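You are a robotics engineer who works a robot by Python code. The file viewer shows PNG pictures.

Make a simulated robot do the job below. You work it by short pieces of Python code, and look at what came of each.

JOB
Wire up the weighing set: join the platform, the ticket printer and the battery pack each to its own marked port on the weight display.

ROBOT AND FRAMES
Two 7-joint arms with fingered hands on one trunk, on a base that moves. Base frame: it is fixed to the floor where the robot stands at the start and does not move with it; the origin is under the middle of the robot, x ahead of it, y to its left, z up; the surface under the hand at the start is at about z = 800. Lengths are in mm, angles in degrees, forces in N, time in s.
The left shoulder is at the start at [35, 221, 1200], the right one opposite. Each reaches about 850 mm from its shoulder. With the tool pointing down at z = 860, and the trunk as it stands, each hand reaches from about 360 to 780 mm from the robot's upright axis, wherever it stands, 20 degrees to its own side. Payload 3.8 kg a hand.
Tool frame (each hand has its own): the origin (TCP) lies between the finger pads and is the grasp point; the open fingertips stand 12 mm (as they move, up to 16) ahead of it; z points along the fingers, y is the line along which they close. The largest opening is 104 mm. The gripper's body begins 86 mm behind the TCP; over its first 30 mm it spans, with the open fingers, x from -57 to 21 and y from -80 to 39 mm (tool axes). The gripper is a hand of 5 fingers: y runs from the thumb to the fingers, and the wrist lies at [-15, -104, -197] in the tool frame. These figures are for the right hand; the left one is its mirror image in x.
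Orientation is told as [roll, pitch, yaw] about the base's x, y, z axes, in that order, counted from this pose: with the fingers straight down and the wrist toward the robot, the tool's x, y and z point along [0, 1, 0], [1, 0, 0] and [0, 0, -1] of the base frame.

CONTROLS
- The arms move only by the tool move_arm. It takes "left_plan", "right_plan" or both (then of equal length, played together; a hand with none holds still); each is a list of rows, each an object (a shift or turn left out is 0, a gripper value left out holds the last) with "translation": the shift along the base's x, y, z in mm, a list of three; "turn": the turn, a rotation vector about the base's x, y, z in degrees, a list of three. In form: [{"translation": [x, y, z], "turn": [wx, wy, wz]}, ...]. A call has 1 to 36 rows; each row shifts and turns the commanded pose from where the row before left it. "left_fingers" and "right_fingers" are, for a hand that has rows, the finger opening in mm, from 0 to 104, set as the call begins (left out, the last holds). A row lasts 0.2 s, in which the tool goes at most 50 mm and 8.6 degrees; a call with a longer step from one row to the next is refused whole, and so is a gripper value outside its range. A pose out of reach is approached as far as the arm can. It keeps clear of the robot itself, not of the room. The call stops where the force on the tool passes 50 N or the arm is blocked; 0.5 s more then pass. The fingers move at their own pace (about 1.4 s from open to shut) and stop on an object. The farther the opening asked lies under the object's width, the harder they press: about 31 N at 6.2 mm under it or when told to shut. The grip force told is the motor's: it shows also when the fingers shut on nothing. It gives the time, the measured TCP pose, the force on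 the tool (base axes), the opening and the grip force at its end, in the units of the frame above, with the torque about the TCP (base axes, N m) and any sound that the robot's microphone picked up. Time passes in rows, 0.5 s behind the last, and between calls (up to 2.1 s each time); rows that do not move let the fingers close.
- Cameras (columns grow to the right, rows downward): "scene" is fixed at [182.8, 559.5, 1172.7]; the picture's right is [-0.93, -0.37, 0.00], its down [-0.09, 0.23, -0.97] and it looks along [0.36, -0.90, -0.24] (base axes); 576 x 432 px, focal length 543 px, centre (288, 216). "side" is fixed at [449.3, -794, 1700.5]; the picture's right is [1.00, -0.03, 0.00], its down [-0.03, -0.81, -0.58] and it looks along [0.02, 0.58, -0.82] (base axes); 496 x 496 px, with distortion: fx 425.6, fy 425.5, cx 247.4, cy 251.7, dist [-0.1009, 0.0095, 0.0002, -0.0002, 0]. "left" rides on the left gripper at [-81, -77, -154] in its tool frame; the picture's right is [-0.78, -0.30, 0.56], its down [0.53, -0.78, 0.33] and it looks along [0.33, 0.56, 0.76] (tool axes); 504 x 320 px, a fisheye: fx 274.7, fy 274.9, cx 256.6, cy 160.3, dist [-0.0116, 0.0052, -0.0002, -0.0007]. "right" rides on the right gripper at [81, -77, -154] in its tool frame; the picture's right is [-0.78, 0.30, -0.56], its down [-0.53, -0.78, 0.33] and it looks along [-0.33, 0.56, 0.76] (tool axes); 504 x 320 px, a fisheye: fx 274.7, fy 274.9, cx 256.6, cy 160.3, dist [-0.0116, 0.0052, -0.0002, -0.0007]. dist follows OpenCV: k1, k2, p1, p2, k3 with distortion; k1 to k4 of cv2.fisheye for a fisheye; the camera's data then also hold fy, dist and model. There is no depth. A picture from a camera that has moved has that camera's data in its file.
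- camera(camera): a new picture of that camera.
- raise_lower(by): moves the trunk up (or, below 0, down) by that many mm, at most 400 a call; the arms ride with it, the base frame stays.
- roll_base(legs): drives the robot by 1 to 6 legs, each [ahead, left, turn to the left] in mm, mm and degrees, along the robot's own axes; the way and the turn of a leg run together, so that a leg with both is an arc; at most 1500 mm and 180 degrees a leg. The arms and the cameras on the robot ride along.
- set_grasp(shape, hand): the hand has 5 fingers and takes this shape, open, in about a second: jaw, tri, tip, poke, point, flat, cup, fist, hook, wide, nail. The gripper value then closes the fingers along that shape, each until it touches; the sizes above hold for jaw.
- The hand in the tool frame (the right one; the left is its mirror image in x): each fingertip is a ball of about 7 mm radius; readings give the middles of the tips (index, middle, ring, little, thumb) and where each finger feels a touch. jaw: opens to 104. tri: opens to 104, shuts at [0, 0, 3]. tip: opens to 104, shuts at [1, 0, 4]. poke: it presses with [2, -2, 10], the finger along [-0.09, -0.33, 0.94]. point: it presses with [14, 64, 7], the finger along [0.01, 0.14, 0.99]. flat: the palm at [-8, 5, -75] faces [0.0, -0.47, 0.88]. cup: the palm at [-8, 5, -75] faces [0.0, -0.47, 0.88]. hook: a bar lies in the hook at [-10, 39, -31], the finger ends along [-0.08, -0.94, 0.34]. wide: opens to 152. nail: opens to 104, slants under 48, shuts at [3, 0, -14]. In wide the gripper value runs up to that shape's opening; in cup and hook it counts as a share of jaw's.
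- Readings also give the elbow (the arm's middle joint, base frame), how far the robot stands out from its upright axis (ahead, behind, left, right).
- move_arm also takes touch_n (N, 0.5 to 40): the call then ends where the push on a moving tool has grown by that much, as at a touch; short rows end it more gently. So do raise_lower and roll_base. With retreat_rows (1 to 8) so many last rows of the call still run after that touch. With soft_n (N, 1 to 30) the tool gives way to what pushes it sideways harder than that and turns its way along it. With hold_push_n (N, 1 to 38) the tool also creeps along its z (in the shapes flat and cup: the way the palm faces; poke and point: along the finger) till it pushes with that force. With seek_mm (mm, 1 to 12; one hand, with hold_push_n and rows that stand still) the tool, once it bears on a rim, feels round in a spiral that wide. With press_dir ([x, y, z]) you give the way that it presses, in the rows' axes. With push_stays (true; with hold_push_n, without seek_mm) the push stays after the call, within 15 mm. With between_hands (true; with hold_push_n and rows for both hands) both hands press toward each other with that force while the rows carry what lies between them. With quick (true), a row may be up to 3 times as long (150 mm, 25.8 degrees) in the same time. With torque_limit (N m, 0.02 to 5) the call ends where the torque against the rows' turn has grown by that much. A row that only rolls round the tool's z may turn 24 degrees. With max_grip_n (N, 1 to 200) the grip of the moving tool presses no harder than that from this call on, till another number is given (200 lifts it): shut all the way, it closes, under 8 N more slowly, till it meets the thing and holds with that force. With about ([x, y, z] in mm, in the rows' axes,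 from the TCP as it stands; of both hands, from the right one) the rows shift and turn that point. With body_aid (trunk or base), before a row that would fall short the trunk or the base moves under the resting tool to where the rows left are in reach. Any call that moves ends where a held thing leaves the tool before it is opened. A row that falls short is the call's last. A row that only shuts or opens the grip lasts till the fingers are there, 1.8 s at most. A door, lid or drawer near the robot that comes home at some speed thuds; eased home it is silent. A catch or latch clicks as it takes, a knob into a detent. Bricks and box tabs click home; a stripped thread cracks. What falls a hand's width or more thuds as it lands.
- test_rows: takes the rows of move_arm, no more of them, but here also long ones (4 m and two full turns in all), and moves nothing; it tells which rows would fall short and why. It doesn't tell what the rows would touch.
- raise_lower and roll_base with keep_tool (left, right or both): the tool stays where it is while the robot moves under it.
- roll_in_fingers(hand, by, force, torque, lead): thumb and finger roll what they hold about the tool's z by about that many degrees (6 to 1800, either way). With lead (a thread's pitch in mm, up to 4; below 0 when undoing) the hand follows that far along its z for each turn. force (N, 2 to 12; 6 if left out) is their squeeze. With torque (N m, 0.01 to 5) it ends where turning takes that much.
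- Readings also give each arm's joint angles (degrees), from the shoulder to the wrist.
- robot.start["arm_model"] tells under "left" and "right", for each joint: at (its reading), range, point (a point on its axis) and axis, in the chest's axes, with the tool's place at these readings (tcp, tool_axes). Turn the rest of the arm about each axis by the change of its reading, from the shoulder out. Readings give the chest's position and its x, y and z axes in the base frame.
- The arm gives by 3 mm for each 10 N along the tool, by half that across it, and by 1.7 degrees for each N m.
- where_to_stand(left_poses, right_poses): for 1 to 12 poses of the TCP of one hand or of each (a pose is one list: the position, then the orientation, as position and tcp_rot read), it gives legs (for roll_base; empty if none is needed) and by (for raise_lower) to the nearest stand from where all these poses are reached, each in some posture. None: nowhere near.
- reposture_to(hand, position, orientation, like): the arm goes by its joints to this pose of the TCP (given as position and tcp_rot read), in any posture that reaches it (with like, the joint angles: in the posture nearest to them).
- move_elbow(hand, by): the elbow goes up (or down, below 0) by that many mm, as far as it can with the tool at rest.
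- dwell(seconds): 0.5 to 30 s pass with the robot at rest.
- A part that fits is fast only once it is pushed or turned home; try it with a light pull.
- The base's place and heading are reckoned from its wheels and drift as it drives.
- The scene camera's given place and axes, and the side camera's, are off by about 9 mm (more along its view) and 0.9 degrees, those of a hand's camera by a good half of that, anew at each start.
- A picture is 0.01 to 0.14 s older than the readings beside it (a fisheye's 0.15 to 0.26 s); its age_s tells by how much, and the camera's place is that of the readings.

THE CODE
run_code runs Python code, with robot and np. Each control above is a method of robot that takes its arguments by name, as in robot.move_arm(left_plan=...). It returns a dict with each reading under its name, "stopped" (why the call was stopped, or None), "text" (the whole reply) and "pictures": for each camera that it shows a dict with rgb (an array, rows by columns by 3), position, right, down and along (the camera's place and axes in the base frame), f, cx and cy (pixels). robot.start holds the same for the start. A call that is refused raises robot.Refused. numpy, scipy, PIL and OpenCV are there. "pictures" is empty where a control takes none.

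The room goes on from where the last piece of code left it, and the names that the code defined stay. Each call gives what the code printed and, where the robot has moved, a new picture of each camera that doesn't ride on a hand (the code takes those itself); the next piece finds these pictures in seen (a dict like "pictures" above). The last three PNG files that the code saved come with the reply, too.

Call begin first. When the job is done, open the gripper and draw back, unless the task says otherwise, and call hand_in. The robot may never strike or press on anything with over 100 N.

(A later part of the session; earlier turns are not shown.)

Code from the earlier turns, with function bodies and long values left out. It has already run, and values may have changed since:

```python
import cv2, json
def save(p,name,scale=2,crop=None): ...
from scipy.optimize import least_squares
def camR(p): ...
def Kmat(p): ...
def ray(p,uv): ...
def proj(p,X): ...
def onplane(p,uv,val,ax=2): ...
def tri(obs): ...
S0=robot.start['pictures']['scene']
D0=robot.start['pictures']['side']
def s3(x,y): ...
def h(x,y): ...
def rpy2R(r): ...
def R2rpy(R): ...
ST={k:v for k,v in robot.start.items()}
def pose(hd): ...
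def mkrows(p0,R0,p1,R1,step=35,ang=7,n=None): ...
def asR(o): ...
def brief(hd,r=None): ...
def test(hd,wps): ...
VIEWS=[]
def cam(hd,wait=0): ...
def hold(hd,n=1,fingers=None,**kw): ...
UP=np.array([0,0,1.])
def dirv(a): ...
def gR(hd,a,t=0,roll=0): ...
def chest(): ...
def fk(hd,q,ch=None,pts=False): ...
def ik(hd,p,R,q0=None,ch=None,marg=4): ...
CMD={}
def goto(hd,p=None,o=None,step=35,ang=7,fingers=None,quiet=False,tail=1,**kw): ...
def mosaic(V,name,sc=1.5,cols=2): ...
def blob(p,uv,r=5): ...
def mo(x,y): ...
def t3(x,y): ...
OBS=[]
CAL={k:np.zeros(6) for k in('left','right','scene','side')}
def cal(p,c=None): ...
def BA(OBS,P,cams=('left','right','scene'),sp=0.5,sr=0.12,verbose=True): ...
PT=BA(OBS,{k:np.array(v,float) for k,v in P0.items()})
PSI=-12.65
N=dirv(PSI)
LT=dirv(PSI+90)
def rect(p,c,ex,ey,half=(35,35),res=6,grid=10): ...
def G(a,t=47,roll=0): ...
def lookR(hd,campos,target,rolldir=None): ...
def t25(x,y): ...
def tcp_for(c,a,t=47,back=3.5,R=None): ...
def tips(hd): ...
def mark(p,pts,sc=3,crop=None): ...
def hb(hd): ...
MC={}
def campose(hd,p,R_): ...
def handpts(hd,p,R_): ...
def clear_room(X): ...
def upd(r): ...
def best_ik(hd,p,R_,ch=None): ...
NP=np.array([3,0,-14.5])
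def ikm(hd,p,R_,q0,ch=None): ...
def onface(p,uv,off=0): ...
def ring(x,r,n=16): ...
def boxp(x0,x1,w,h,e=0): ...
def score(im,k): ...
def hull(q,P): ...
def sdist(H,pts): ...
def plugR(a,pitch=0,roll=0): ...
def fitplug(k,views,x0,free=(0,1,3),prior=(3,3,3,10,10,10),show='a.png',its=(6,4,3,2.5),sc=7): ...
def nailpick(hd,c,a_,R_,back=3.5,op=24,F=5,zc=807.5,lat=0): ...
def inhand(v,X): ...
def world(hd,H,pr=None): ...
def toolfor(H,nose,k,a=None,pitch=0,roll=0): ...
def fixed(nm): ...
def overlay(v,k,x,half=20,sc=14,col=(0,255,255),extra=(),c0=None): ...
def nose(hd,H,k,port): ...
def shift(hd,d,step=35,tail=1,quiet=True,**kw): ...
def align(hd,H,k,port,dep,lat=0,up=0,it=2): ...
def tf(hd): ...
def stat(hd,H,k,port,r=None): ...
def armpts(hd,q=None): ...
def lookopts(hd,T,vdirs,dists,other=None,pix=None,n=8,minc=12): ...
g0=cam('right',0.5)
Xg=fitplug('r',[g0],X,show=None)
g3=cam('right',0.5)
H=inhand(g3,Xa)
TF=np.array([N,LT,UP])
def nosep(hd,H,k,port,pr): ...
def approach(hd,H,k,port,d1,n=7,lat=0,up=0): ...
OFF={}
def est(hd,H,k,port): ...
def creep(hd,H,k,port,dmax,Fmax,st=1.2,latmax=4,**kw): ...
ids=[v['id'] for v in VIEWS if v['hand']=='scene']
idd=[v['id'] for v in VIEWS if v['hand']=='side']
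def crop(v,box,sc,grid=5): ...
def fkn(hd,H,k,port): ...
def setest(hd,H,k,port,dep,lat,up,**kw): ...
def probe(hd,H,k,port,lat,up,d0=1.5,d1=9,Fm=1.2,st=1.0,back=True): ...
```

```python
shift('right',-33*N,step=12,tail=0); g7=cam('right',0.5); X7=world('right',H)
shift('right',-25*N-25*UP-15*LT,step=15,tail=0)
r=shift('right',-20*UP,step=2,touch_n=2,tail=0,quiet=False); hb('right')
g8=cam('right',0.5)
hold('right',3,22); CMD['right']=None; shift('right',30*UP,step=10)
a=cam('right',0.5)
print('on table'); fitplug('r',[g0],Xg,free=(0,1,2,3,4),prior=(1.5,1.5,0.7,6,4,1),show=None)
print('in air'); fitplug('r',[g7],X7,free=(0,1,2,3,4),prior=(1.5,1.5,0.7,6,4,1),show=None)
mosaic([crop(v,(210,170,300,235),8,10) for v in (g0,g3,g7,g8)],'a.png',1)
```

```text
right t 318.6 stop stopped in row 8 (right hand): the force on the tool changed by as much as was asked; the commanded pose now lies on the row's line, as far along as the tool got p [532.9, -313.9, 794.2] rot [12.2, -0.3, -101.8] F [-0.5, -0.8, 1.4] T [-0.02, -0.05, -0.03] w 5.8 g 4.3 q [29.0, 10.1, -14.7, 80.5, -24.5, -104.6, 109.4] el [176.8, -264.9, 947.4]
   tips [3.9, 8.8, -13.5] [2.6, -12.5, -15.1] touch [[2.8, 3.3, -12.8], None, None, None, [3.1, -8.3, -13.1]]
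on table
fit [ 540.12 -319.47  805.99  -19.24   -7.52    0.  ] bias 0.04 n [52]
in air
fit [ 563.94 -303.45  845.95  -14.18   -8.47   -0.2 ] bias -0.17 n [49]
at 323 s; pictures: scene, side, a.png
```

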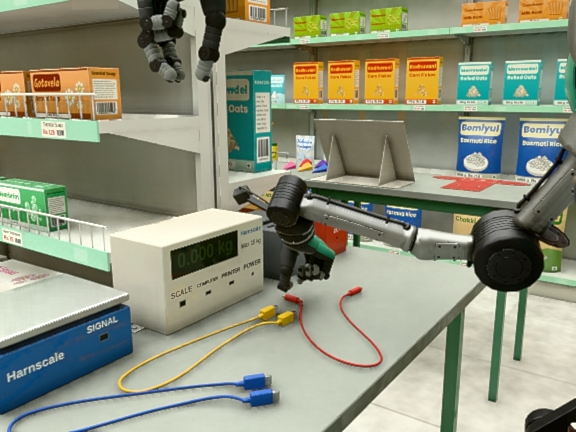

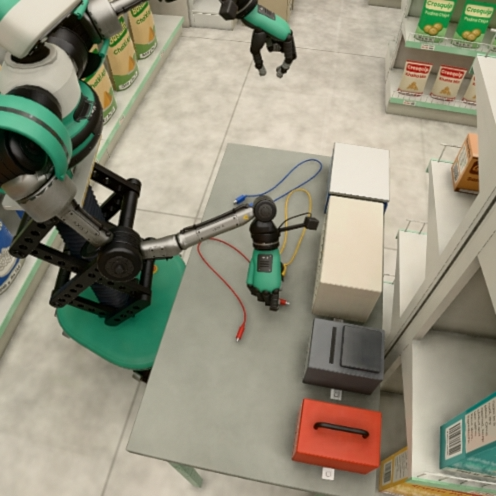

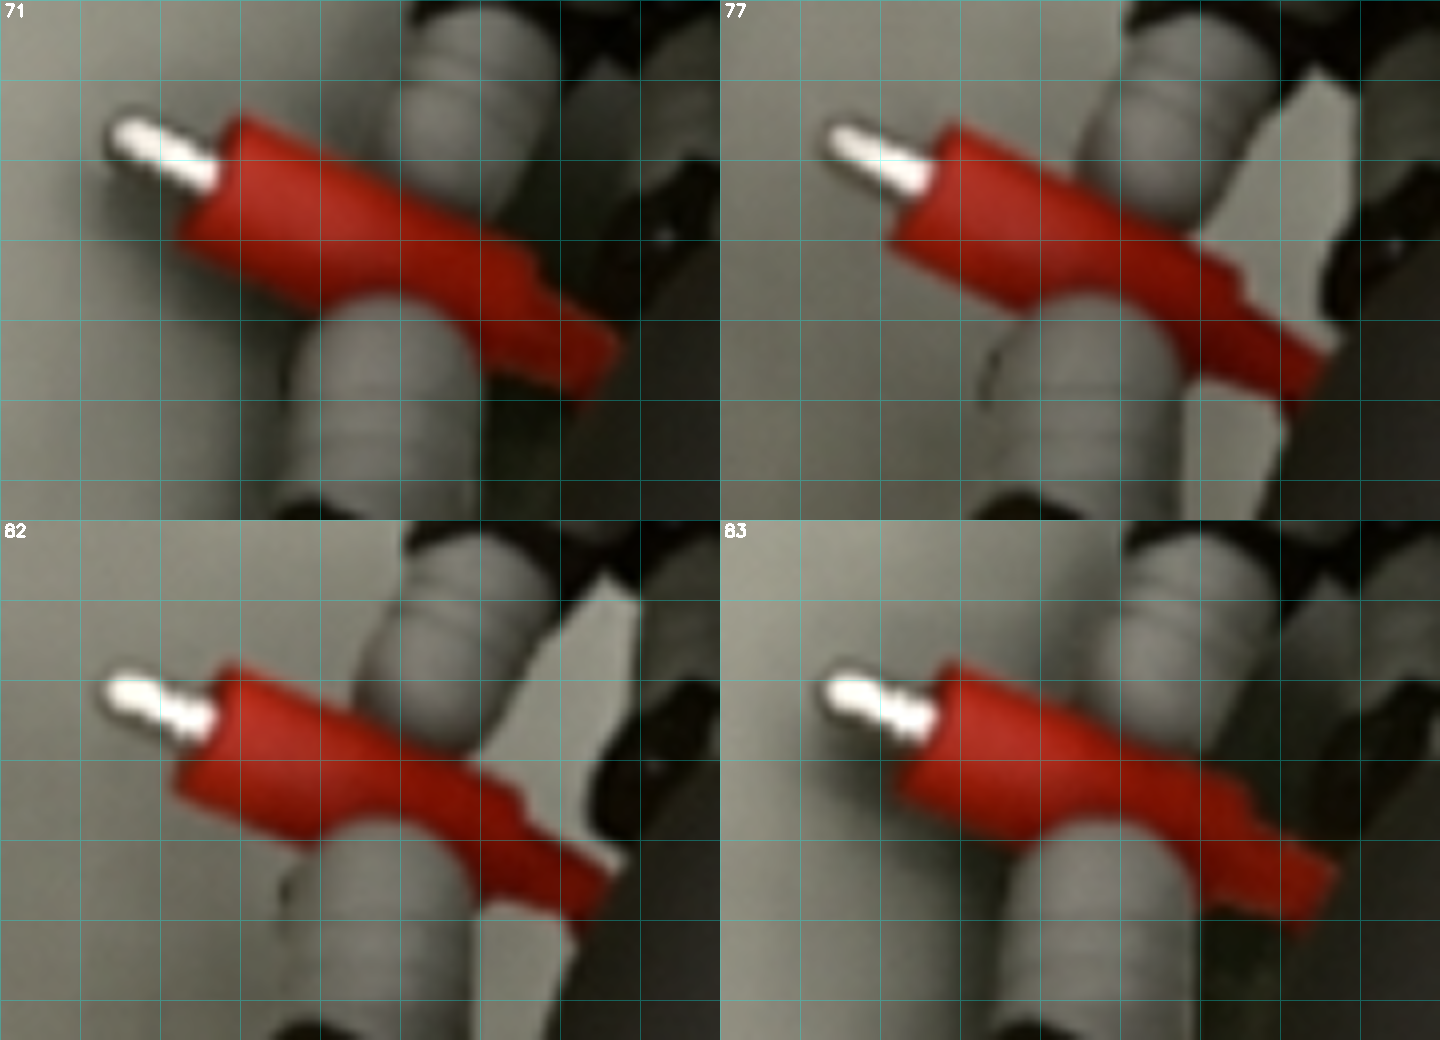

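```python
c=PT['power']+15*LT-20*UP
mosaic([rect(VIEWS[i],c,-LT,UP,(55,35),7,5) for i in(3,10,17,18)],'a.png',1)
print([(v['id'],v['hand'],np.round(v['tcp'])) for v in VIEWS[22:] if v['hand']=='right' and 0<proj(cal(v),PT['power'])[0]<504 and 0<proj(cal(v),PT['power'])[1]<320 and (v['position']-PT['power'])@N<-40])
```

```text
[(22, 'right', array([ 499., -380.,  880.])), (32, 'right', array([ 509., -380.,  899.])), (33, 'right', array([ 499., -401.,  879.])), (34, 'right', array([ 535., -331.,  793.])), (35, 'right', array([ 535., -331.,  793.])), (36, 'right', array([ 535., -331.,  800.])), (37, 'right', array([ 535., -331.,  800.])), (38, 'right', array([ 535., -331.,  800.])), (39, 'right', array([ 535., -331.,  800.])), (40, 'right', array([ 535., -331.,  800.])), (41, 'right', array([ 535., -331.,  800.])), (42, 'right', array([ 498., -418.,  806.])), (43, 'right', array([ 537., -400.,  794.])), (44, 'right', array([ 537., -400.,  794.])), (45, 'right', array([ 537., -399.,  854.])), (46, 'right', array([ 491., -418.,  923.]))]
at 323 s; pictures: a.png
```

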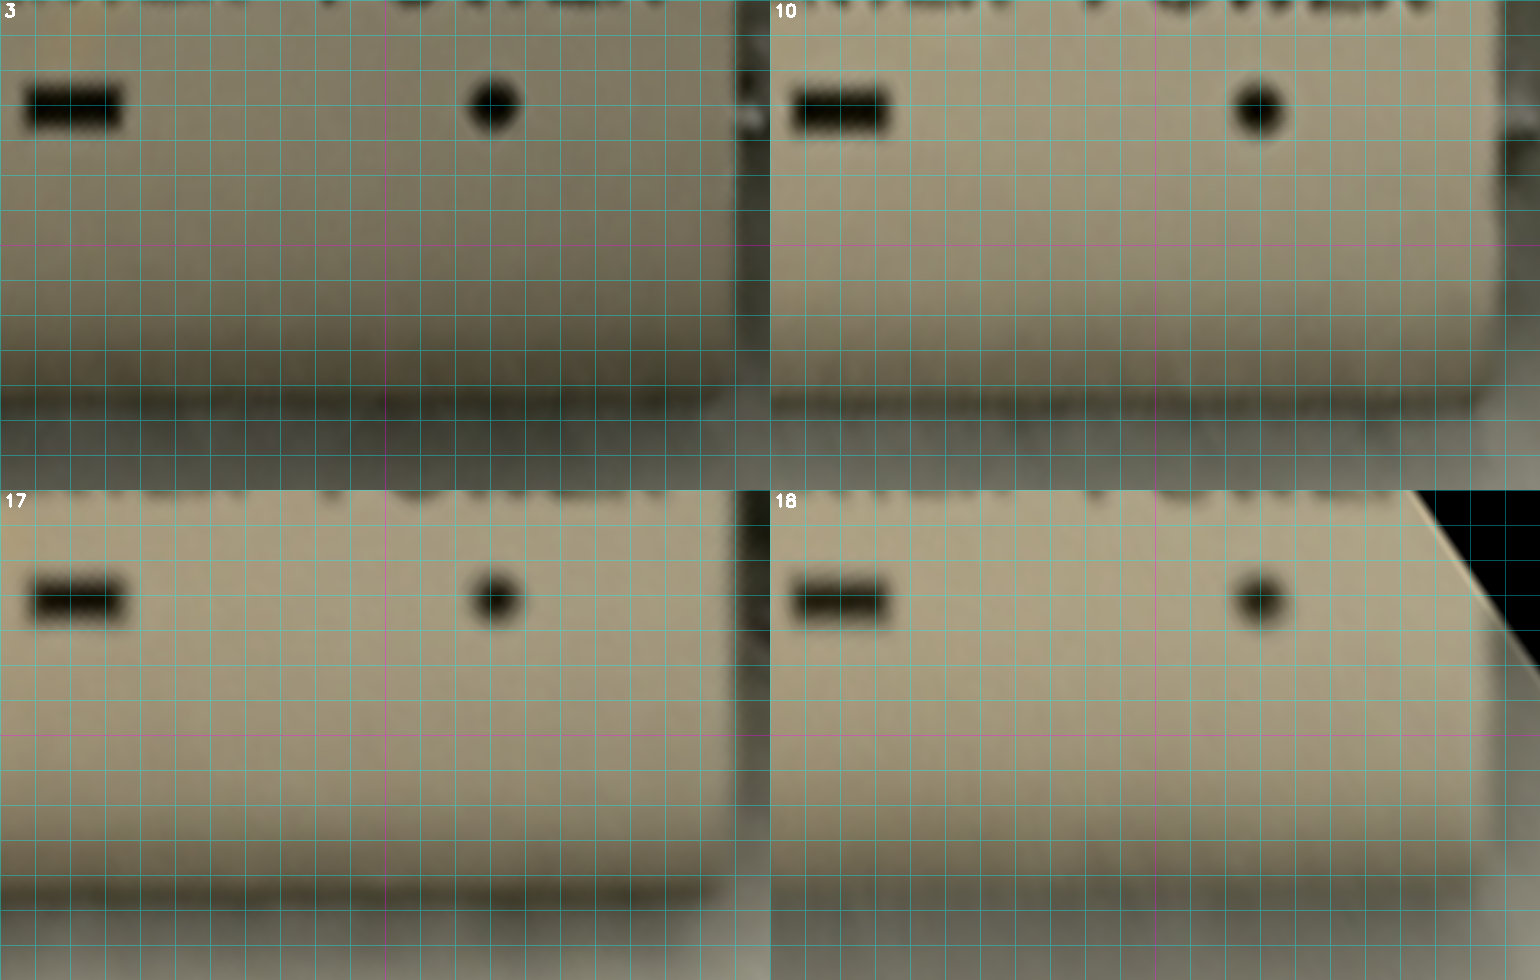

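```python
for i,ks in {22:['scale','comp','printer','data'],23:['printer','power','data','signal'],32:['comp','printer','power'],33:['printer','power','data'],46:['comp','printer','power','data','scale'],43:['printer','comp'],45:[],31:['data']}.items():
    for k in ks:
        u0=proj(cal(VIEWS[i]),PT[k]); u=blob(VIEWS[i],u0,7 if k not in('power','out') else 4)
        if np.linalg.norm(u-u0)<4: OBS.append((VIEWS[i],k,u))
        print(i,k,np.round(u-u0,1))
PTold=dict(PT); CALold=dict(CAL)
names=list(PT); vs=[]
for p,k,uv in OBS:
    if not any(p is v for v in vs): vs.append(p)
grp=[[(names.index(k),uv) for p,k,uv in OBS if p is v] for v in vs]; cams=('left','right','scene'); O=PTold['power'].copy(); O[2]=0
def ports(y): return np.array([O+y[1]*N+dirv(y[0]+90)*s_+y[2]*UP for s_ in y[3:]])
def f(x,out=False):
    C={c:x[6*i:6*i+6] for i,c in enumerate(cams)}; y=x[18:28]; X_=ports(y); E=x[28:].reshape(-1,6); r=[]
    for v,g,e in zip(vs,grp,E):
        q=cal(v,C[v['hand']]+(e if v['hand'] in('left','right') else 0))
        d=(proj(q,X_[[i for i,_ in g]])-np.array([uv for _,uv in g])).ravel(); r.append(d/0.2)
        if out: print(v['id'],np.round(d,1),np.round(e,2))
    r.append((E/[.8,.8,.8,.15,.15,.15]).ravel()); r.append((x[:18].reshape(-1,6)/[5,5,5,.6,.6,.6]).ravel()); r.append([(y[1]-2.3)/0.5,(y[2]-844.4)/0.4])
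    return np.concatenate(r)
x0=np.r_[np.concatenate([CAL[c] for c in cams]),PSI,2,844.4,[(PT[k]-O)@LT for k in names],np.zeros(6*len(vs))]
s_=least_squares(f,x0,loss='soft_l1',f_scale=2,max_nfev=30); f(s_.x,True); sd=np.sqrt(np.diag(np.linalg.inv(s_.jac.T@s_.jac)))
print(s_.x[:18].reshape(3,6),sd[:18].reshape(3,6),s_.x[18:28],sd[18:28],names,sep='\n')
```

```text
22 scale [0.6 0.3]
22 comp [0.5 0.3]
22 printer [0.4 0.5]
22 data [0.3 1. ]
23 printer [-0.1 -0.5]
23 power [-0.2 -0.4]
23 data [-0.1 -0.4]
23 signal [ 0.  -0.2]
32 comp [ 1.3 -0.4]
32 printer [ 1.5 -0.3]
32 power [ 1.6 -0.2]
33 printer [ 0.6 -0. ]
33 power [ 0.3 -0.1]
33 data [-0.8  0.1]
46 comp [-0.3  0.1]
46 printer [-0.3 -0.1]
46 power [-0.3 -0.2]
46 data [-0.4 -0.5]
46 scale [-0.3  0.2]
43 printer [0.9 1.3]
43 comp [0.8 1.1]
31 data [ 0.6 -0.6]
1 [-0. -0.] [-0.19 -0.45 -0.2   0.11 -0.04 -0.02]
2 [-0.1 -0.1  0.   0.1  0.   0.   0.   0.   0.   0.1 -0.  -0. ] [ 0.52  0.5  -0.26 -0.01 -0.03  0.  ]
3 [ 0.1  0.1 -0.1 -0.1 -0.  -0.  -0.  -0. ] [-0.26 -0.2   0.31 -0.    0.01 -0.02]
10 [-0.2 -0.1  0.   0.   0.  -0.   0.1  0. ] [ 0.55  0.13 -0.66  0.03  0.01 -0.02]
11 [-0.  -0.   0.  -0.  -0.   0.  -0.   0.1  0.1 -0.  -0.1 -0. ] [-0.12 -0.21  0.08  0.01 -0.06  0.04]
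12 [-0.1  0.   0.  -0.  -0.   0.1] [-0.66  0.52 -0.3  -0.13 -0.1   0.03]
13 [-0.   0.1  0.  -0.1] [-0.48  0.05  0.65 -0.01 -0.03  0.02]
14 [0. 0.] [ 0.6   0.32  0.19 -0.05  0.11 -0.02]
15 [ 0.1  0.  -0.1 -0. ] [ 0.11 -0.48  0.56  0.09  0.05 -0.02]
16 [-0.1 -0.   0.  -0.   0.  -0.  -0.   0. ] [-0.1  -0.45 -0.17  0.1  -0.01 -0.01]
17 [-0.   0.  -0.1  0.1  0.  -0.   0.  -0. ] [-0.41  0.41 -0.21 -0.04 -0.03  0.01]
18 [ 0.   0.   0.   0.   0.1 -0.  -0.  -0.  -0.  -0. ] [ 0.49 -0.43  0.42  0.04  0.06 -0.08]
19 [-0.  0.  0. -0.] [ 0.02  0.13 -0.26 -0.04  0.02 -0.02]
20 [ 0.  0.  0. -0.  0.  0. -0.  0.] [ 0.3   0.26  0.1  -0.06  0.02  0.04]
21 [ 0.  -0.1 -0.   0. ] [ 0.32 -0.28  0.01  0.05  0.06  0.03]
l0 [ 0.1 -0.  -0.  -0.   0.  -0.  -0.1  0. ] [ 0.09 -0.24  0.12  0.05 -0.01 -0.05]
r0 [-0.1 -0.  -0.  -0.   0.1  0.  -0.1 -0.1  0.2  0.1] [ 0.51  0.08 -0.48 -0.02  0.15 -0.1 ]
S [-0.1  0.   0.   0.   0.1 -0.  -0.1  0.   0.  -0.   0.   0.  -0.  -0. ] [ 0.  0. -0.  0.  0. -0.]
22 [ 0.  -0.1 -0.   0.1 -0.   0.  -0.  -0.1] [-0.5  -0.18  0.37  0.03 -0.07  0.05]
23 [-0.1  0.1  0.  -0.   0.  -0.   0.  -0. ] [-0.21  0.5   0.28 -0.07 -0.    0.03]
32 [ 0.   0.  -0.  -0.  -0.1 -0. ] [-0.67 -0.04  0.13 -0.01 -0.08 -0.03]
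33 [-0.  -0.  -0.   0.   0.1 -0. ] [ 0.21 -0.27 -0.97  0.06  0.01  0.02]
46 [-0.  -0.   0.   0.   0.1  0.  -0.   0.  -0.  -0. ] [ 0.46  0.04  0.12 -0.02  0.03  0.09]
43 [-0.1  0.   0.1 -0.1] [-0.21 -0.19  0.    0.06 -0.01 -0.02]
31 [-0.   0.1] [-0.23  0.65 -0.03 -0.13 -0.04  0.11]
[[ 2.49  3.32  2.09  0.13  0.28  0.31]
 [ 2.64  1.83 -6.76  0.28 -0.18  0.06]
 [-2.14 -2.7   2.08  1.31 -0.66 -0.04]]
[[0.85 0.93 0.74 0.15 0.13 0.09]
 [0.6  0.69 0.64 0.12 0.1  0.1 ]
 [3.28 4.32 2.82 0.22 0.16 0.3 ]]
[ -12.58    1.45  844.54  330.4   180.22   60.06   -0.09 -150.59 -315.96  120.13]
[0.11 0.36 0.37 0.69 0.52 0.45 0.43 0.45 0.64 0.48]
['signal', 'scale', 'printer', 'power', 'data', 'out', 'comp']
at 323 s; pictures: none, as the robot has not moved
```

```python
for i,c in enumerate(cams): CAL[c]=s_.x[6*i:6*i+6].copy()
PT=dict(zip(names,ports(s_.x[18:28]))); PSI=float(s_.x[18]); N=dirv(PSI); LT=dirv(PSI+90); TF=np.array([N,LT,UP]); print(PT)
for v in (VIEWS[1],VIEWS[3]):
    q=cal(v); MC[v['hand']]=(v['R'].T@(q['position']-v['tcp']),v['R'].T@camR(q))
X=fitplug('r',[a],[537,-316,805.6,-14,0,0],show=None)
nailpick('right',X[:3],X[3],gR('right',X[3],12),back=3,op=22)
r=hold('right',2,0,max_grip_n=5,hold_push_n=5); r=hold('right',2); hb('right')
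CMD['right']=None; g0=cam('right',0.5); Xg=fitplug('r',[g0],X,show=None); H=inhand(g0,Xg); print(H[0],pose('right')[0],fk('right',ST['right_joint angles'])[0])
shift('right',9*UP,step=4,max_grip_n=8); hb('right')
p,R_=toolfor(H,PT['power']-30*N,'r'); goto('right',p,R_,step=10); hb('right')
g3=cam('right',0.5); s=fixed('scene'); X0=world('right',H); X0[2]+=0.8
Xa=fitplug('r',[g3],X0,free=(0,1,3),show=None); H=inhand(g3,Xa); print(H[0])
mosaic([overlay(g3,'r',Xa,40,7),overlay(s,'r',Xa,20,14)[:567,:567]],'a.png',1.2)
```

```text
{'signal': array([690.13,   8.39, 844.54]), 'scale': array([ 657.42, -138.18,  844.54]), 'printer': array([ 631.25, -255.46,  844.54]), 'power': array([ 618.14, -314.17,  844.54]), 'data': array([ 585.36, -461.05,  844.54]), 'out': array([ 549.34, -622.45,  844.54]), 'comp': array([ 644.33, -196.84,  844.54])}
fit [ 537.6  -314.25  805.6   -18.57    0.      0.  ] bias 0.03 n [50]
right t 324.5 stop None p [534.4, -314.1, 800.3] rot [11.9, 0.2, -108.5] F [-0.1, 1.2, 0.1] T [0.02, -0.04, -0.02] w 22.1 g 0.0 q [31.8, 7.6, -12.8, 76.9, -26.6, -107.8, 113.0] el [187.0, -254.4, 955.1]
right t 326.5 stop stopped in row 7 (right hand): the force on the tool changed by as much as was asked; the commanded pose now lies on the row's line, as far along as the tool got p [533.6, -315.0, 794.5] rot [12.0, 0.2, -108.5] F [0.3, -0.4, 1.3] T [-0.01, 0.03, 0.03] w 22.7 g 0.1 q [31.5, 7.5, -12.7, 75.9, -26.7, -106.6, 113.5] el [191.9, -254.9, 950.8]
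   tips [2.0, 17.9, -14.3] [2.7, -18.8, -15.2] touch [[0.8, 17.6, -7.3], None, None, None, None]
[[ 526.94 -331.7   808.84]
 [ 539.06 -297.06  809.99]]
   tips [3.8, 10.2, -14.3] [3.4, -12.7, -15.8] touch [[1.5, 6.5, -13.2], None, None, None, [1.6, -7.2, -13.9]]
fit [ 537.56 -317.16  805.6   -18.26    0.      0.  ] bias -0.03 n [53]
[  6.91   2.2  -12.34] [ 534.3 -313.7  792.1] [ 534.17 -314.52  792.97]
   tips [2.9, 10.5, -14.4] [3.7, -12.7, -14.6] touch [[4.2, 5.5, -13.3], None, None, None, [2.3, -6.9, -14.7]]
right t 331.6 stop None p [562.2, -299.7, 829.2] rot [12.0, 0.3, -103.1] F [-0.1, 0.0, 0.4] T [-0.02, -0.01, -0.01] w 7.7 g 3.7 q [36.5, 6.8, -14.2, 75.1, -26.2, -107.2, 108.1] el [210.2, -248.4, 968.9]
   tips [4.0, 10.4, -14.0] [3.7, -12.7, -14.6] touch [[3.9, 5.0, -13.3], None, None, None, [3.1, -7.0, -12.5]]
fit [ 566.11 -299.37  843.2   -11.96    0.      0.1 ] bias -0.21 n [53]
[  6.7   -1.4  -13.18]
at 332 s; pictures: scene, side, a.png
```

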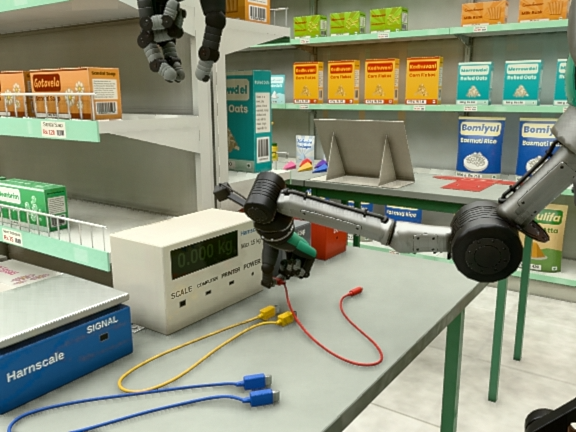

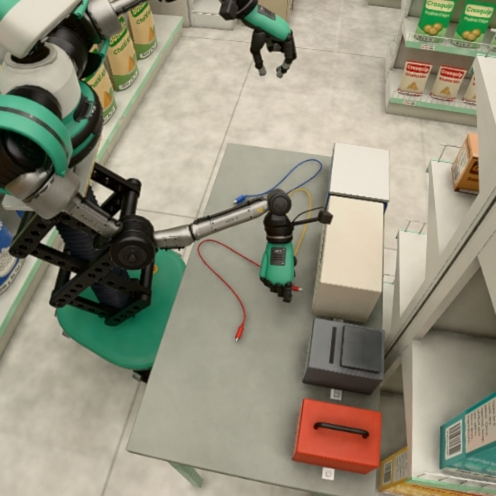

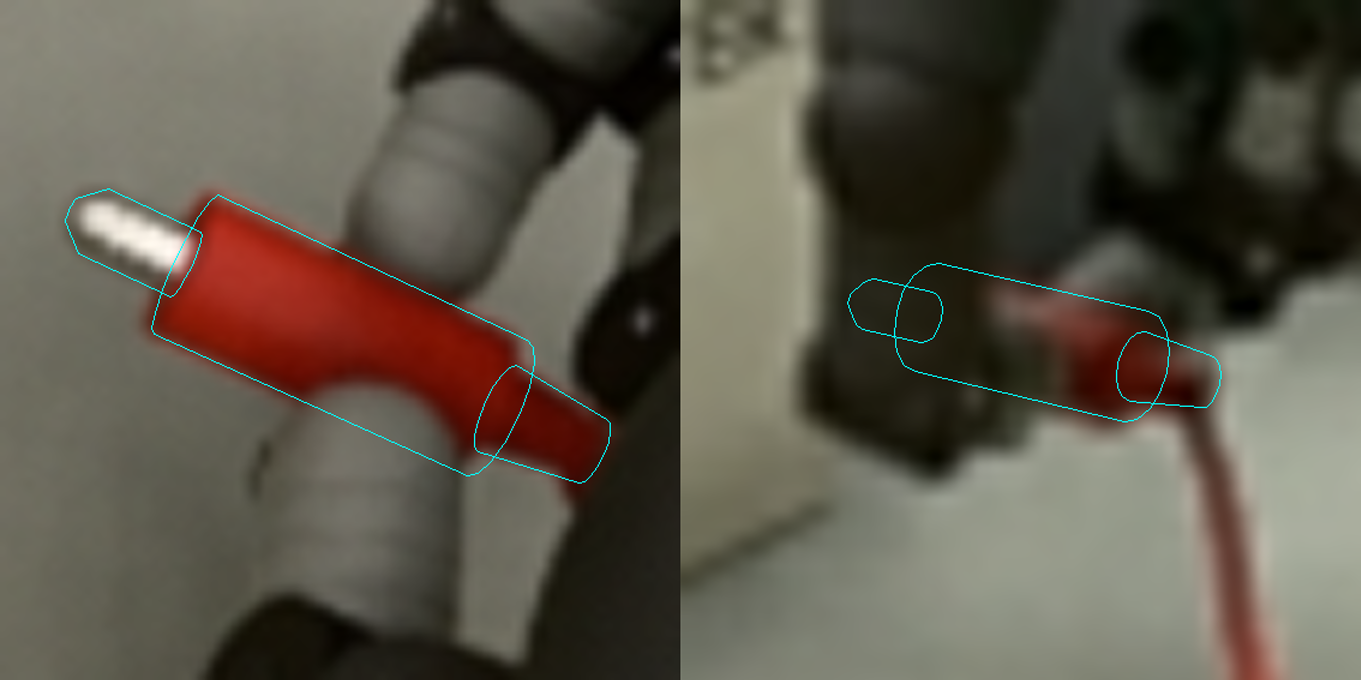

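```python
def approach(hd,H,k,port,d1,n=5,lat=0,up=0):
    c0=nosep(hd,H,k,port,CMD[hd])+OFF.get(hd,0); E=[];EF=[]
    for i in range(n):
        shift(hd,(d1-c0[0])/n*N,tail=2)
        c=nosep(hd,H,k,port,CMD[hd]); E.append(nosep(hd,H,k,port,pose(hd))-c); EF.append(fkn(hd,H,k,port)-c)
    E=np.array(E);EF=np.array(EF); print('reading-cmd',E.mean(0),E.std(0),'fk-cmd',EF.mean(0),EF.std(0))
    OFF[hd]=(E.mean(0)+EF.mean(0))/2
    e=c+OFF[hd]; print('est',e); shift(hd,(lat-e[1])*LT+(up-e[2])*UP)
OFF['right']=np.zeros(3)
approach('right',H,'r','power',-16,n=4); approach('right',H,'r','power',-4,n=4)
probe('right',H,'r','power',0,0,d0=0,d1=9,back=False)
d=fixed('side'); save(crop(d,(295,280,325,305),12),'b.png',1)
```

```text
reading-cmd [ 0.12 -0.86 -2.88] [0.34 0.24 0.52] fk-cmd [-0.09 -0.97 -3.6 ] [0.21 0.62 0.26]
est [-15.99   3.05  -2.45]
reading-cmd [ 0.47 -1.76 -1.98] [1.05 0.66 0.42] fk-cmd [ 0.18 -1.42 -2.25] [0.41 0.59 0.16]
est [-3.69 -0.67  1.12]
   [-0.  0.  0.] [-0.97  0.51 -0.18] [-0.22  0.07 -0.15] 3.6
   [1. 0. 0.] [ 0.54  0.76 -0.05] [-1.46 -0.04  0.31] 3.1
   tips [4.0, 10.4, -14.0] [3.7, -12.7, -14.6] touch [[4.3, 5.5, -12.9], None, None, None, [3.1, -6.9, -13.2]]
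at 342 s; pictures: scene, side, b.png
```

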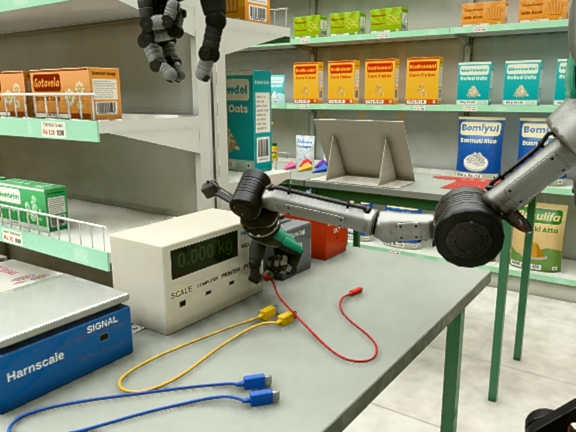

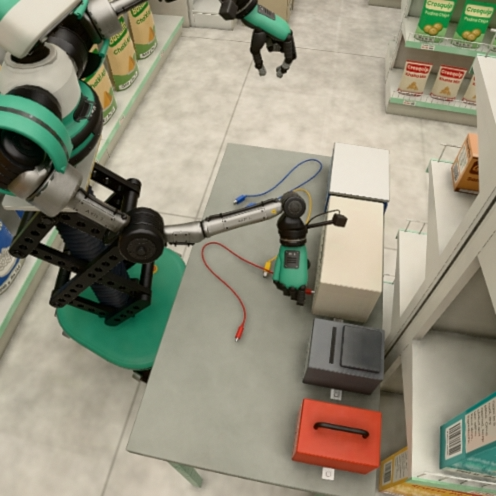

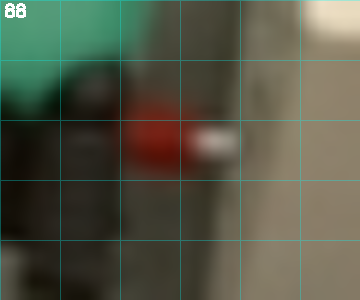

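```python
r=upd(robot.move_arm(right_plan=[{'translation':[0,0,0]}]*10,hold_push_n=5,seek_mm=3,press_dir=list(N),max_grip_n=10)); CMD['right']=None
print(r['stopped']); print([l for l in r['text'].split('\n') if not l.startswith(('left','right_j','right_e','chest','stands','robot','trunk'))])
print(nose('right',H,'r','power'),fkn('right',H,'r','power'),tf('right'))
d=fixed('side'); s=fixed('scene'); mosaic([crop(d,(295,280,335,310),12),crop(s,(240,260,280,290),12)],'b.png',1)
```

```text
None
['t: 359.5', 'right_position: [597.0, -308.9, 833.3]', 'right_tcp_rot: [12.8, 0.3, -103.1]', 'right_contact_force: [-1.2, -0.9, 0.2]', 'right_mean force: [-2.76, 0.06, 0.32]', 'right_ft_torque: [0.05, -0.04, -0.03]', 'right_grip_width: 6.1', 'right_grasp_force: 4.2', 'right_shape: nail', 'right_fingertips: [[3.2, 9.3, -12.9], [-7.9, -3.6, -58.0], [-25.5, -3.8, -64.7], [-35.9, -6.2, -70.2], [3.4, -13.9, -15.2]]', 'right_touch: [[3.3, 3.9, -10.9], -, -, -, [3.0, -7.4, -13.9]]', "right joints allow a turn about the tool's z of: [50.0, -220.0]", 'the right tool went since the first touch: [4.5, 1.8, 3.4]']
[5.83 2.08 3.45 0.62 0.8  0.08] [4.9  3.62 2.76] [-2.71 -0.54  0.32]
at 360 s; pictures: scene, side, b.png
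```

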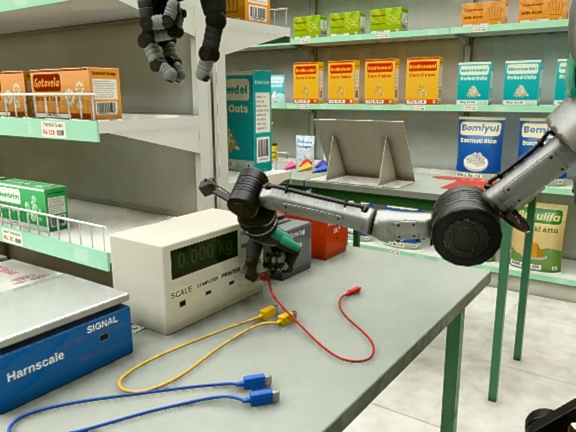

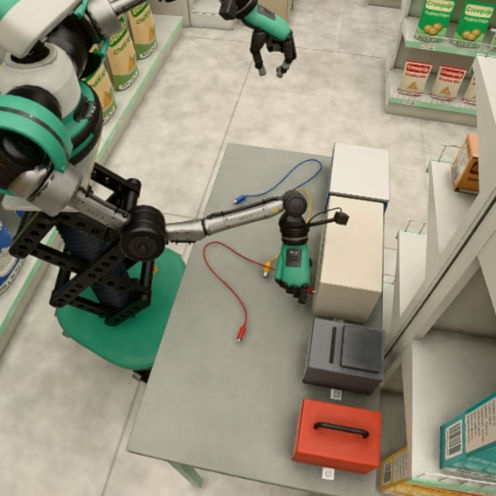

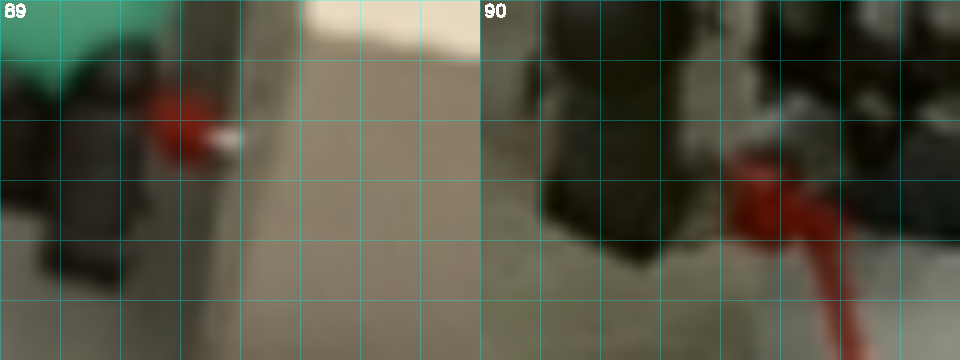

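```python
def line(hd,H,k,port,r=None):
    t=ST.get(hd+'_touch') or [None]*5; f_=ST[hd+'_fingertips']
    ex=[l for l in r['text'].split('\n') if any(w in l.lower() for w in('sound','click','thud','snap','heard'))] if r else ''
    print('  fk',fkn(hd,H,k,port),'F',tf(hd),'w',ST[hd+'_grip_width'],'g',ST[hd+'_grasp_force'],'i',f_[0],t[0],'t',f_[4],t[4],(r and r['stopped']) or '',ex or '')
CMD['right']=pose('right')
for i in range(4):
    r=shift('right',-0.7*LT-0.95*UP,tail=2); line('right',H,'r','power',r)
d=fixed('side'); s=fixed('scene'); mosaic([crop(d,(295,280,335,310),12),crop(s,(240,260,280,290),12)],'b.png',1)
```

```text
fk [5.26 2.77 3.03] F [-1.93 -0.22  0.15] w 6.2 g 7.4 i [3.2, 9.3, -12.9] [3.9, 4.8, -11.2] t [3.4, -13.9, -15.2] [2.2, -7.0, -12.9]  
  fk [4.74 2.55 1.6 ] F [-1.28 -0.03  0.63] w 6.2 g 4.5 i [3.2, 9.3, -12.9] [3.0, 3.8, -10.6] t [3.4, -13.9, -15.2] [3.1, -6.6, -13.2]  
  fk [5.07 1.28 0.79] F [-0.71  0.58  1.83] w 6.2 g 4.6 i [3.2, 9.3, -12.9] [2.4, 4.5, -10.8] t [3.4, -13.2, -14.8] [2.9, -7.9, -12.9]  
  fk [5.07 1.18 0.79] F [-0.24 -0.2   1.24] w 6.2 g 4.0 i [3.2, 9.3, -12.9] [3.2, 4.6, -10.3] t [3.4, -13.2, -14.8] [3.2, -7.0, -12.4]
at 363 s; pictures: scene, side, b.png
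```

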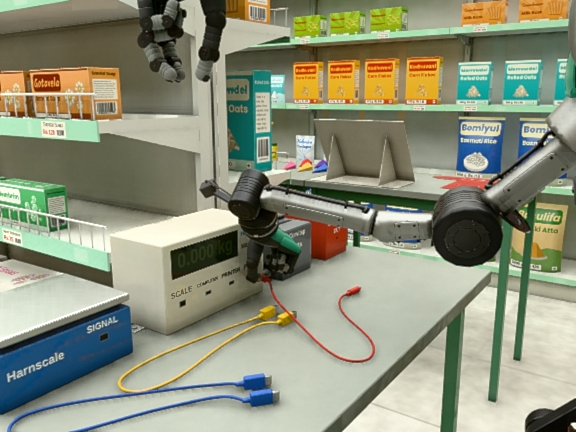

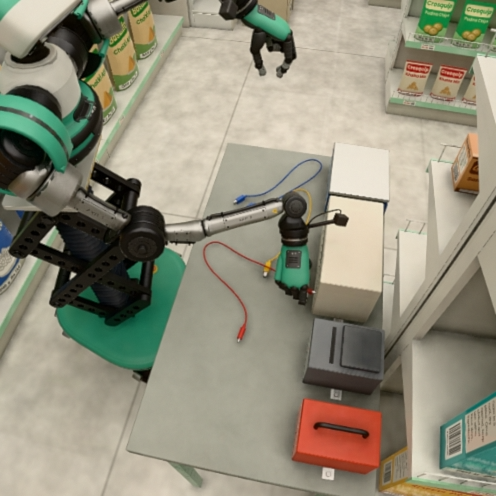

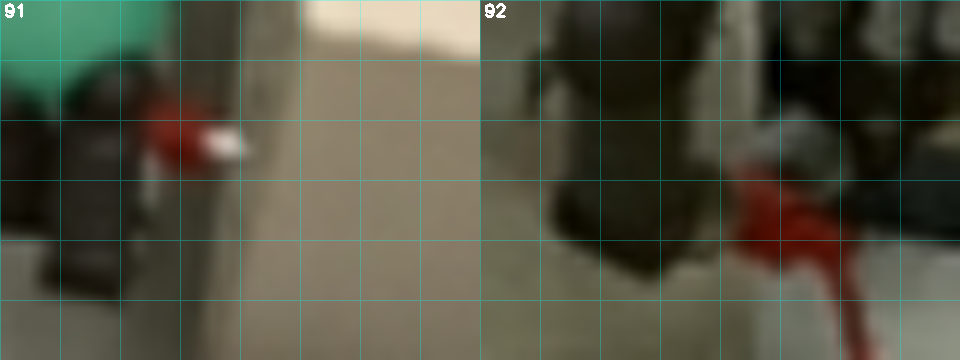

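```python
r=shift('right',1.7*UP-0.5*LT,tail=2); line('right',H,'r','power',r)
for i in range(3):
    r=shift('right',-2*N,tail=2); line('right',H,'r','power',r)
shift('right',-30*N,step=12,tail=0)
shift('right',-25*N-25*UP-15*LT,step=15,tail=0)
r=shift('right',-20*UP,step=2,touch_n=2,tail=0,quiet=False); hb('right')
hold('right',3,22); CMD['right']=None; shift('right',30*UP,step=10)
a=cam('right',0.5); X=fitplug('r',[a],[*world('right',H)[:2],805.6,-14,0,0],show='a.png')
```

```text
  fk [4.84 0.14 1.  ] F [0.55 0.86 1.51] w 6.1 g 4.8 i [4.0, 9.2, -13.3] [2.8, 3.9, -11.3] t [3.4, -13.2, -14.8] [2.6, -8.2, -12.9]  
  fk [3.85 0.44 0.04] F [2.34 1.08 1.26] w 5.6 g 10.1 i [4.0, 9.2, -13.3] [1.3, 2.4, -9.9] t [4.2, -13.3, -14.8] [3.8, -8.4, -11.8]  
  fk [ 1.61 -0.22  0.97] F [-0.03  0.24  0.29] w 6.2 g 4.3 i [4.0, 9.2, -13.3] [2.3, 3.5, -11.3] t [3.2, -13.0, -15.4] [3.4, -7.0, -13.1]  
  fk [-0.25 -0.98  0.46] F [-0.04 -0.14 -0.27] w 6.1 g 4.9 i [4.0, 9.2, -13.3] [2.0, 3.9, -10.6] t [3.2, -13.0, -15.4] [3.4, -7.2, -12.9]  
right t 370.6 stop stopped in row 8 (right hand): the force on the tool changed by as much as was asked; the commanded pose now lies on the row's line, as far along as the tool got p [532.6, -311.7, 796.1] rot [12.8, 0.3, -103.0] F [-0.6, -0.6, 1.3] T [-0.01, 0.01, 0.0] w 6.6 g 5.4 q [28.4, 7.4, -11.9, 80.6, -27.9, -104.0, 108.7] el [174.8, -253.6, 945.7]
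   tips [4.0, 9.2, -13.3] [3.4, -13.7, -15.6] touch [[3.0, 3.6, -11.8], None, None, None, [3.3, -6.8, -11.5]]
fit [ 535.   -313.79  805.6   -22.4     0.      0.  ] bias -0.02 n [53]
at 374 s; pictures: scene, side, a.png
```

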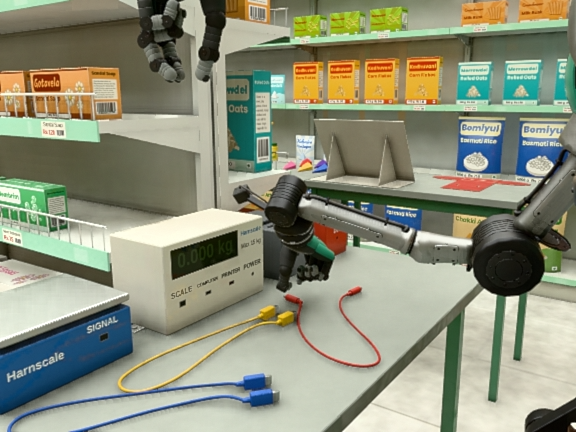

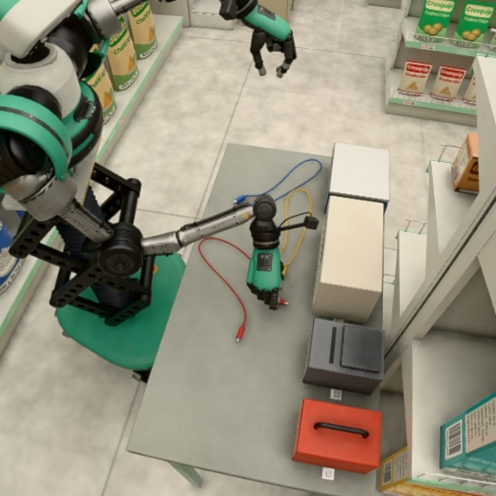

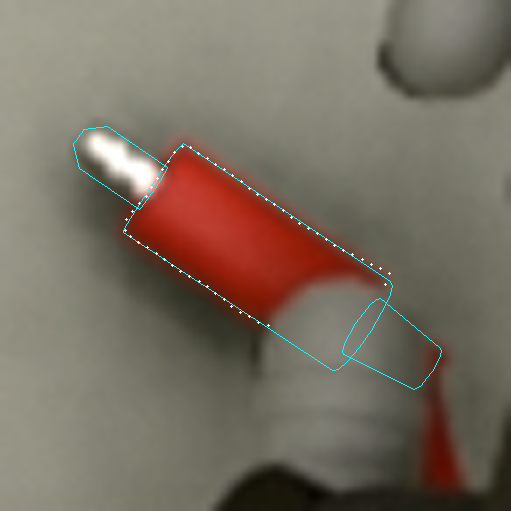

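```python
def red_pick(X,t=10,hd='right'):
    nailpick(hd,X[:3],X[3],gR(hd,X[3],t),back=3,op=22)
    r=hold(hd,2,0,max_grip_n=5,hold_push_n=6); r=hold(hd,2); hb(hd)
    CMD[hd]=None; g0=cam(hd,0.5); Xg=fitplug('r',[g0],X,show=None); H=inhand(g0,Xg); print(H[0])
    shift(hd,10*UP,step=4,max_grip_n=8); hb(hd); return H
def red_meas(H,hd='right',dz=0.8):
    g3=cam(hd,0.5); s=fixed('scene'); X0=world(hd,H); X0[2]+=dz
    Xa=fitplug('r',[g3],X0,free=(0,1,3),show=None); H=inhand(g3,Xa); print(H[0])
    mosaic([overlay(g3,'r',Xa,40,7),overlay(s,'r',Xa,20,14)[:567,:567]],'a.png',1.2); return H
test('right',[(X[:3]-gR('right',X[3],10)@NP-3*dirv(X[3]),gR('right',X[3],10))])
H=red_pick(X)
p,R_=toolfor(H,PT['power']-32*N,'r'); goto('right',p,R_,step=10); hb('right')
H=red_meas(H)
OFF['right']=np.zeros(3)
approach('right',H,'r','power',-16,n=3); approach('right',H,'r','power',-4,n=4); line('right',H,'r','power')
```

```text
every row is in reach
right fingertips at the last pose, as now bent (base frame): [[526.0, -329.0, 806.0], [519.0, -303.0, 838.0], [503.0, -293.0, 842.0], [493.0, -287.0, 847.0], [540.0, -295.0, 807.0]]
right t 376.3 stop None p [531.3, -313.4, 799.2] rot [9.8, 0.0, -112.1] F [0.3, -0.6, -0.1] T [-0.01, -0.02, 0.02] w 22.2 g 0.1 q [33.6, 4.4, -9.4, 73.3, -30.3, -109.2, 112.8] el [198.7, -239.0, 957.7]
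right t 378.1 stop stopped in row 6 (right hand): the force on the tool changed by as much as was asked; the commanded pose now lies on the row's line, as far along as the tool got p [532.5, -314.4, 793.8] rot [9.8, 0.0, -112.1] F [0.6, -0.2, -0.5] T [0.02, -0.02, 0.02] w 22.4 g 0.1 q [33.7, 4.2, -9.3, 72.1, -30.3, -108.3, 113.3] el [202.1, -238.6, 958.7]
   tips [3.0, 18.4, -14.3] [2.5, -19.5, -15.4] touch [None, None, None, None, [-2.2, -21.3, -7.4]]
[[ 526.06 -331.64  808.4 ]
 [ 539.69 -296.27  809.4 ]]
   tips [3.9, 10.4, -13.3] [3.7, -13.5, -16.2] touch [[2.7, 7.2, -12.1], None, None, None, [1.3, -7.9, -12.9]]
fit [ 534.04 -315.19  805.6   -21.71    0.      0.  ] bias -0.0 n [54]
[  5.     0.02 -13.34]
   tips [4.4, 9.1, -13.3] [1.8, -13.0, -14.7] touch [[3.8, 5.4, -14.1], None, None, None, [1.8, -7.0, -14.3]]
right t 383.2 stop None p [560.7, -301.3, 827.9] rot [9.9, 0.1, -103.3] F [0.2, 0.8, 0.0] T [-0.03, -0.02, -0.01] w 7.1 g 7.9 q [37.5, 4.6, -11.4, 72.9, -29.2, -107.3, 105.4] el [217.5, -239.3, 973.1]
   tips [4.4, 9.1, -13.3] [1.8, -13.0, -14.7] touch [[4.3, 4.0, -13.3], None, None, None, [1.5, -6.8, -14.2]]
fit [ 565.86 -300.9   843.1   -10.98    0.1     0.2 ] bias -0.19 n [53]
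[  7.42  -1.62 -13.72]
reading-cmd [ 0.43  0.11 -2.01] [0.67 0.08 0.49] fk-cmd [ 0.56  0.6  -1.66] [0.23 0.53 0.59]
est [-15.5    2.78  -1.05]
reading-cmd [ 0.23 -0.02 -2.46] [0.66 0.44 0.85] fk-cmd [ 0.87  0.05 -1.83] [0.51 0.3  0.44]
est [-3.95 -0.34 -0.31]
  fk [-3.68  0.02  0.12] F [-0.97  0.19 -0.5 ] w 5.9 g 7.5 i [4.7, 9.2, -13.1] [4.0, 4.6, -13.2] t [3.3, -13.4, -15.2] [3.4, -8.5, -14.5]
at 390 s; pictures: scene, side, a.png
```

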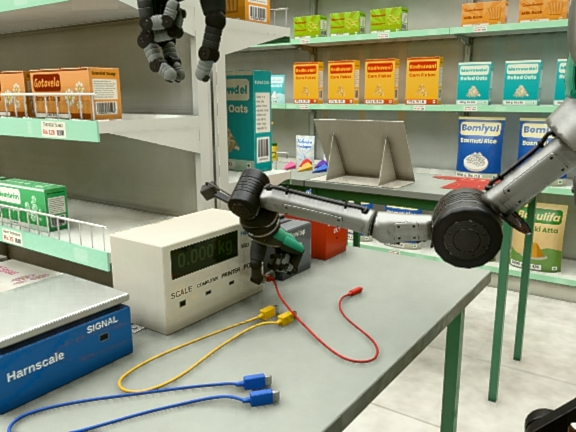

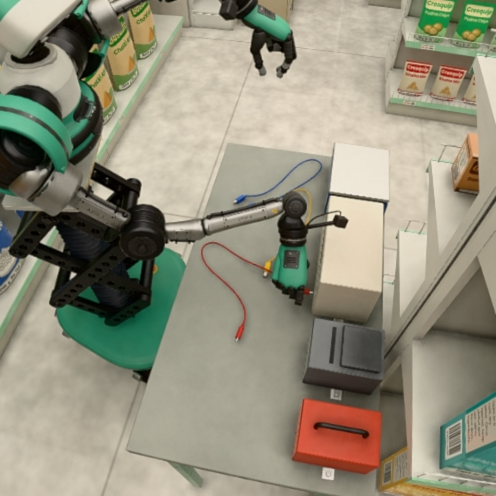

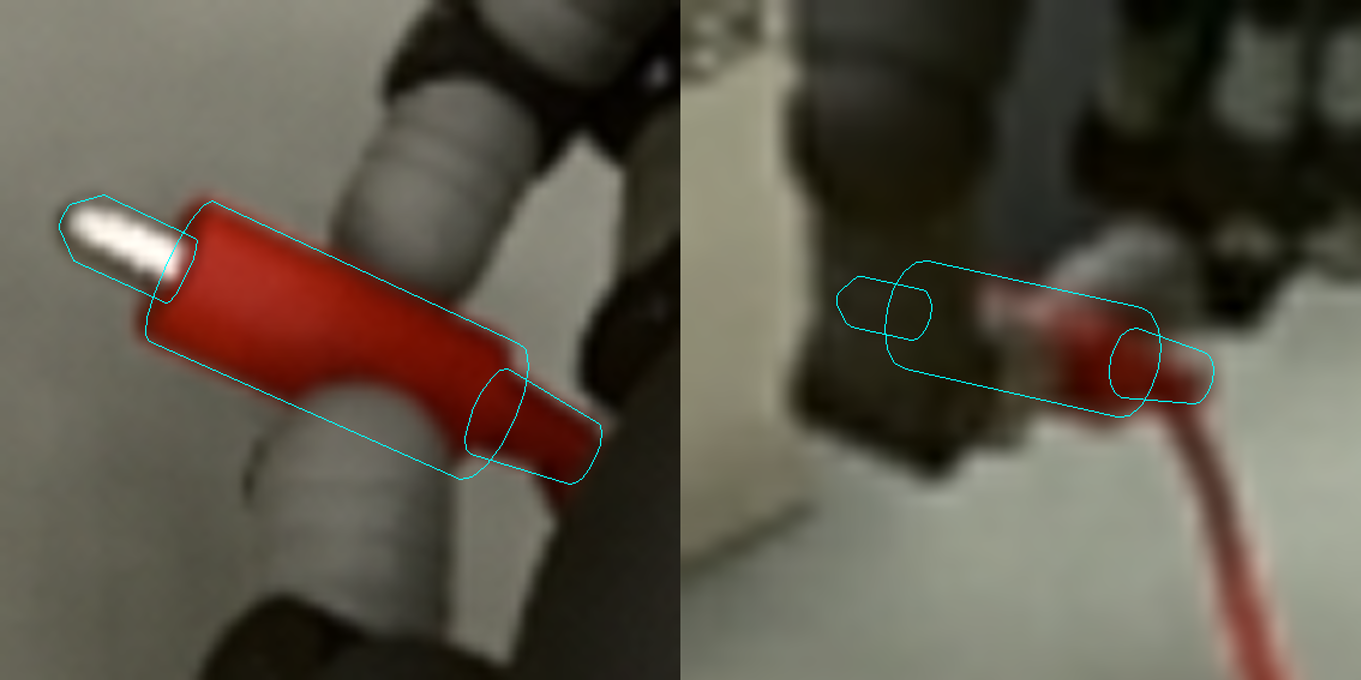

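```python
for dpt in(0,1.5,3):
    r=setest('right',H,'r','power',dpt,0.3,0,tail=2); line('right',H,'r','power',r)
for dpt in(6,9,12):
    r=setest('right',H,'r','power',dpt,0.3,0,tail=2,max_grip_n=17,step=1.5); line('right',H,'r','power',r)
    if r['stopped'] or tf('right')[0]<-15: break
d=fixed('side'); s=fixed('scene'); mosaic([crop(d,(295,280,335,310),12),crop(s,(240,260,280,290),12)],'b.png',1)
```

```text
fk [ 0.17 -0.36  0.3 ] F [-0.78 -0.08 -0.31] w 5.9 g 7.9 i [4.7, 9.2, -13.1] [3.7, 4.1, -12.7] t [3.3, -13.4, -15.2] [3.0, -7.7, -15.0]  
  fk [1.03 0.83 1.11] F [-0.9   0.13  0.46] w 5.9 g 7.7 i [4.7, 9.2, -13.1] [3.7, 4.1, -12.7] t [3.3, -13.4, -15.2] [3.4, -7.4, -13.7]  
  fk [1.31 0.51 0.34] F [-3.15  0.22  0.18] w 5.9 g 8.0 i [4.7, 9.2, -13.1] [3.8, 3.4, -13.0] t [3.3, -13.4, -15.2] [2.6, -8.4, -14.3]  
  fk [3.72 0.45 0.1 ] F [-5.8  -0.59  0.13] w 5.0 g 16.9 i [4.5, 7.7, -13.2] [3.2, 4.0, -13.4] t [2.5, -12.1, -15.7] [2.1, -7.9, -13.6]  
  fk [6.06 0.63 0.55] F [-9.36 -0.39  0.59] w 5.0 g 17.5 i [4.1, 9.2, -13.3] [3.5, 5.1, -12.5] t [1.0, -11.4, -16.2] [1.2, -7.2, -14.3]  
  fk [ 5.77  0.34 -0.52] F [-14.35  -1.67   1.02] w 5.0 g 16.4 i [4.1, 9.2, -13.3] [3.3, 5.0, -12.4] t [1.0, -11.4, -16.2] [0.9, -7.1, -14.4]
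at 395 s; pictures: scene, side, b.png
```

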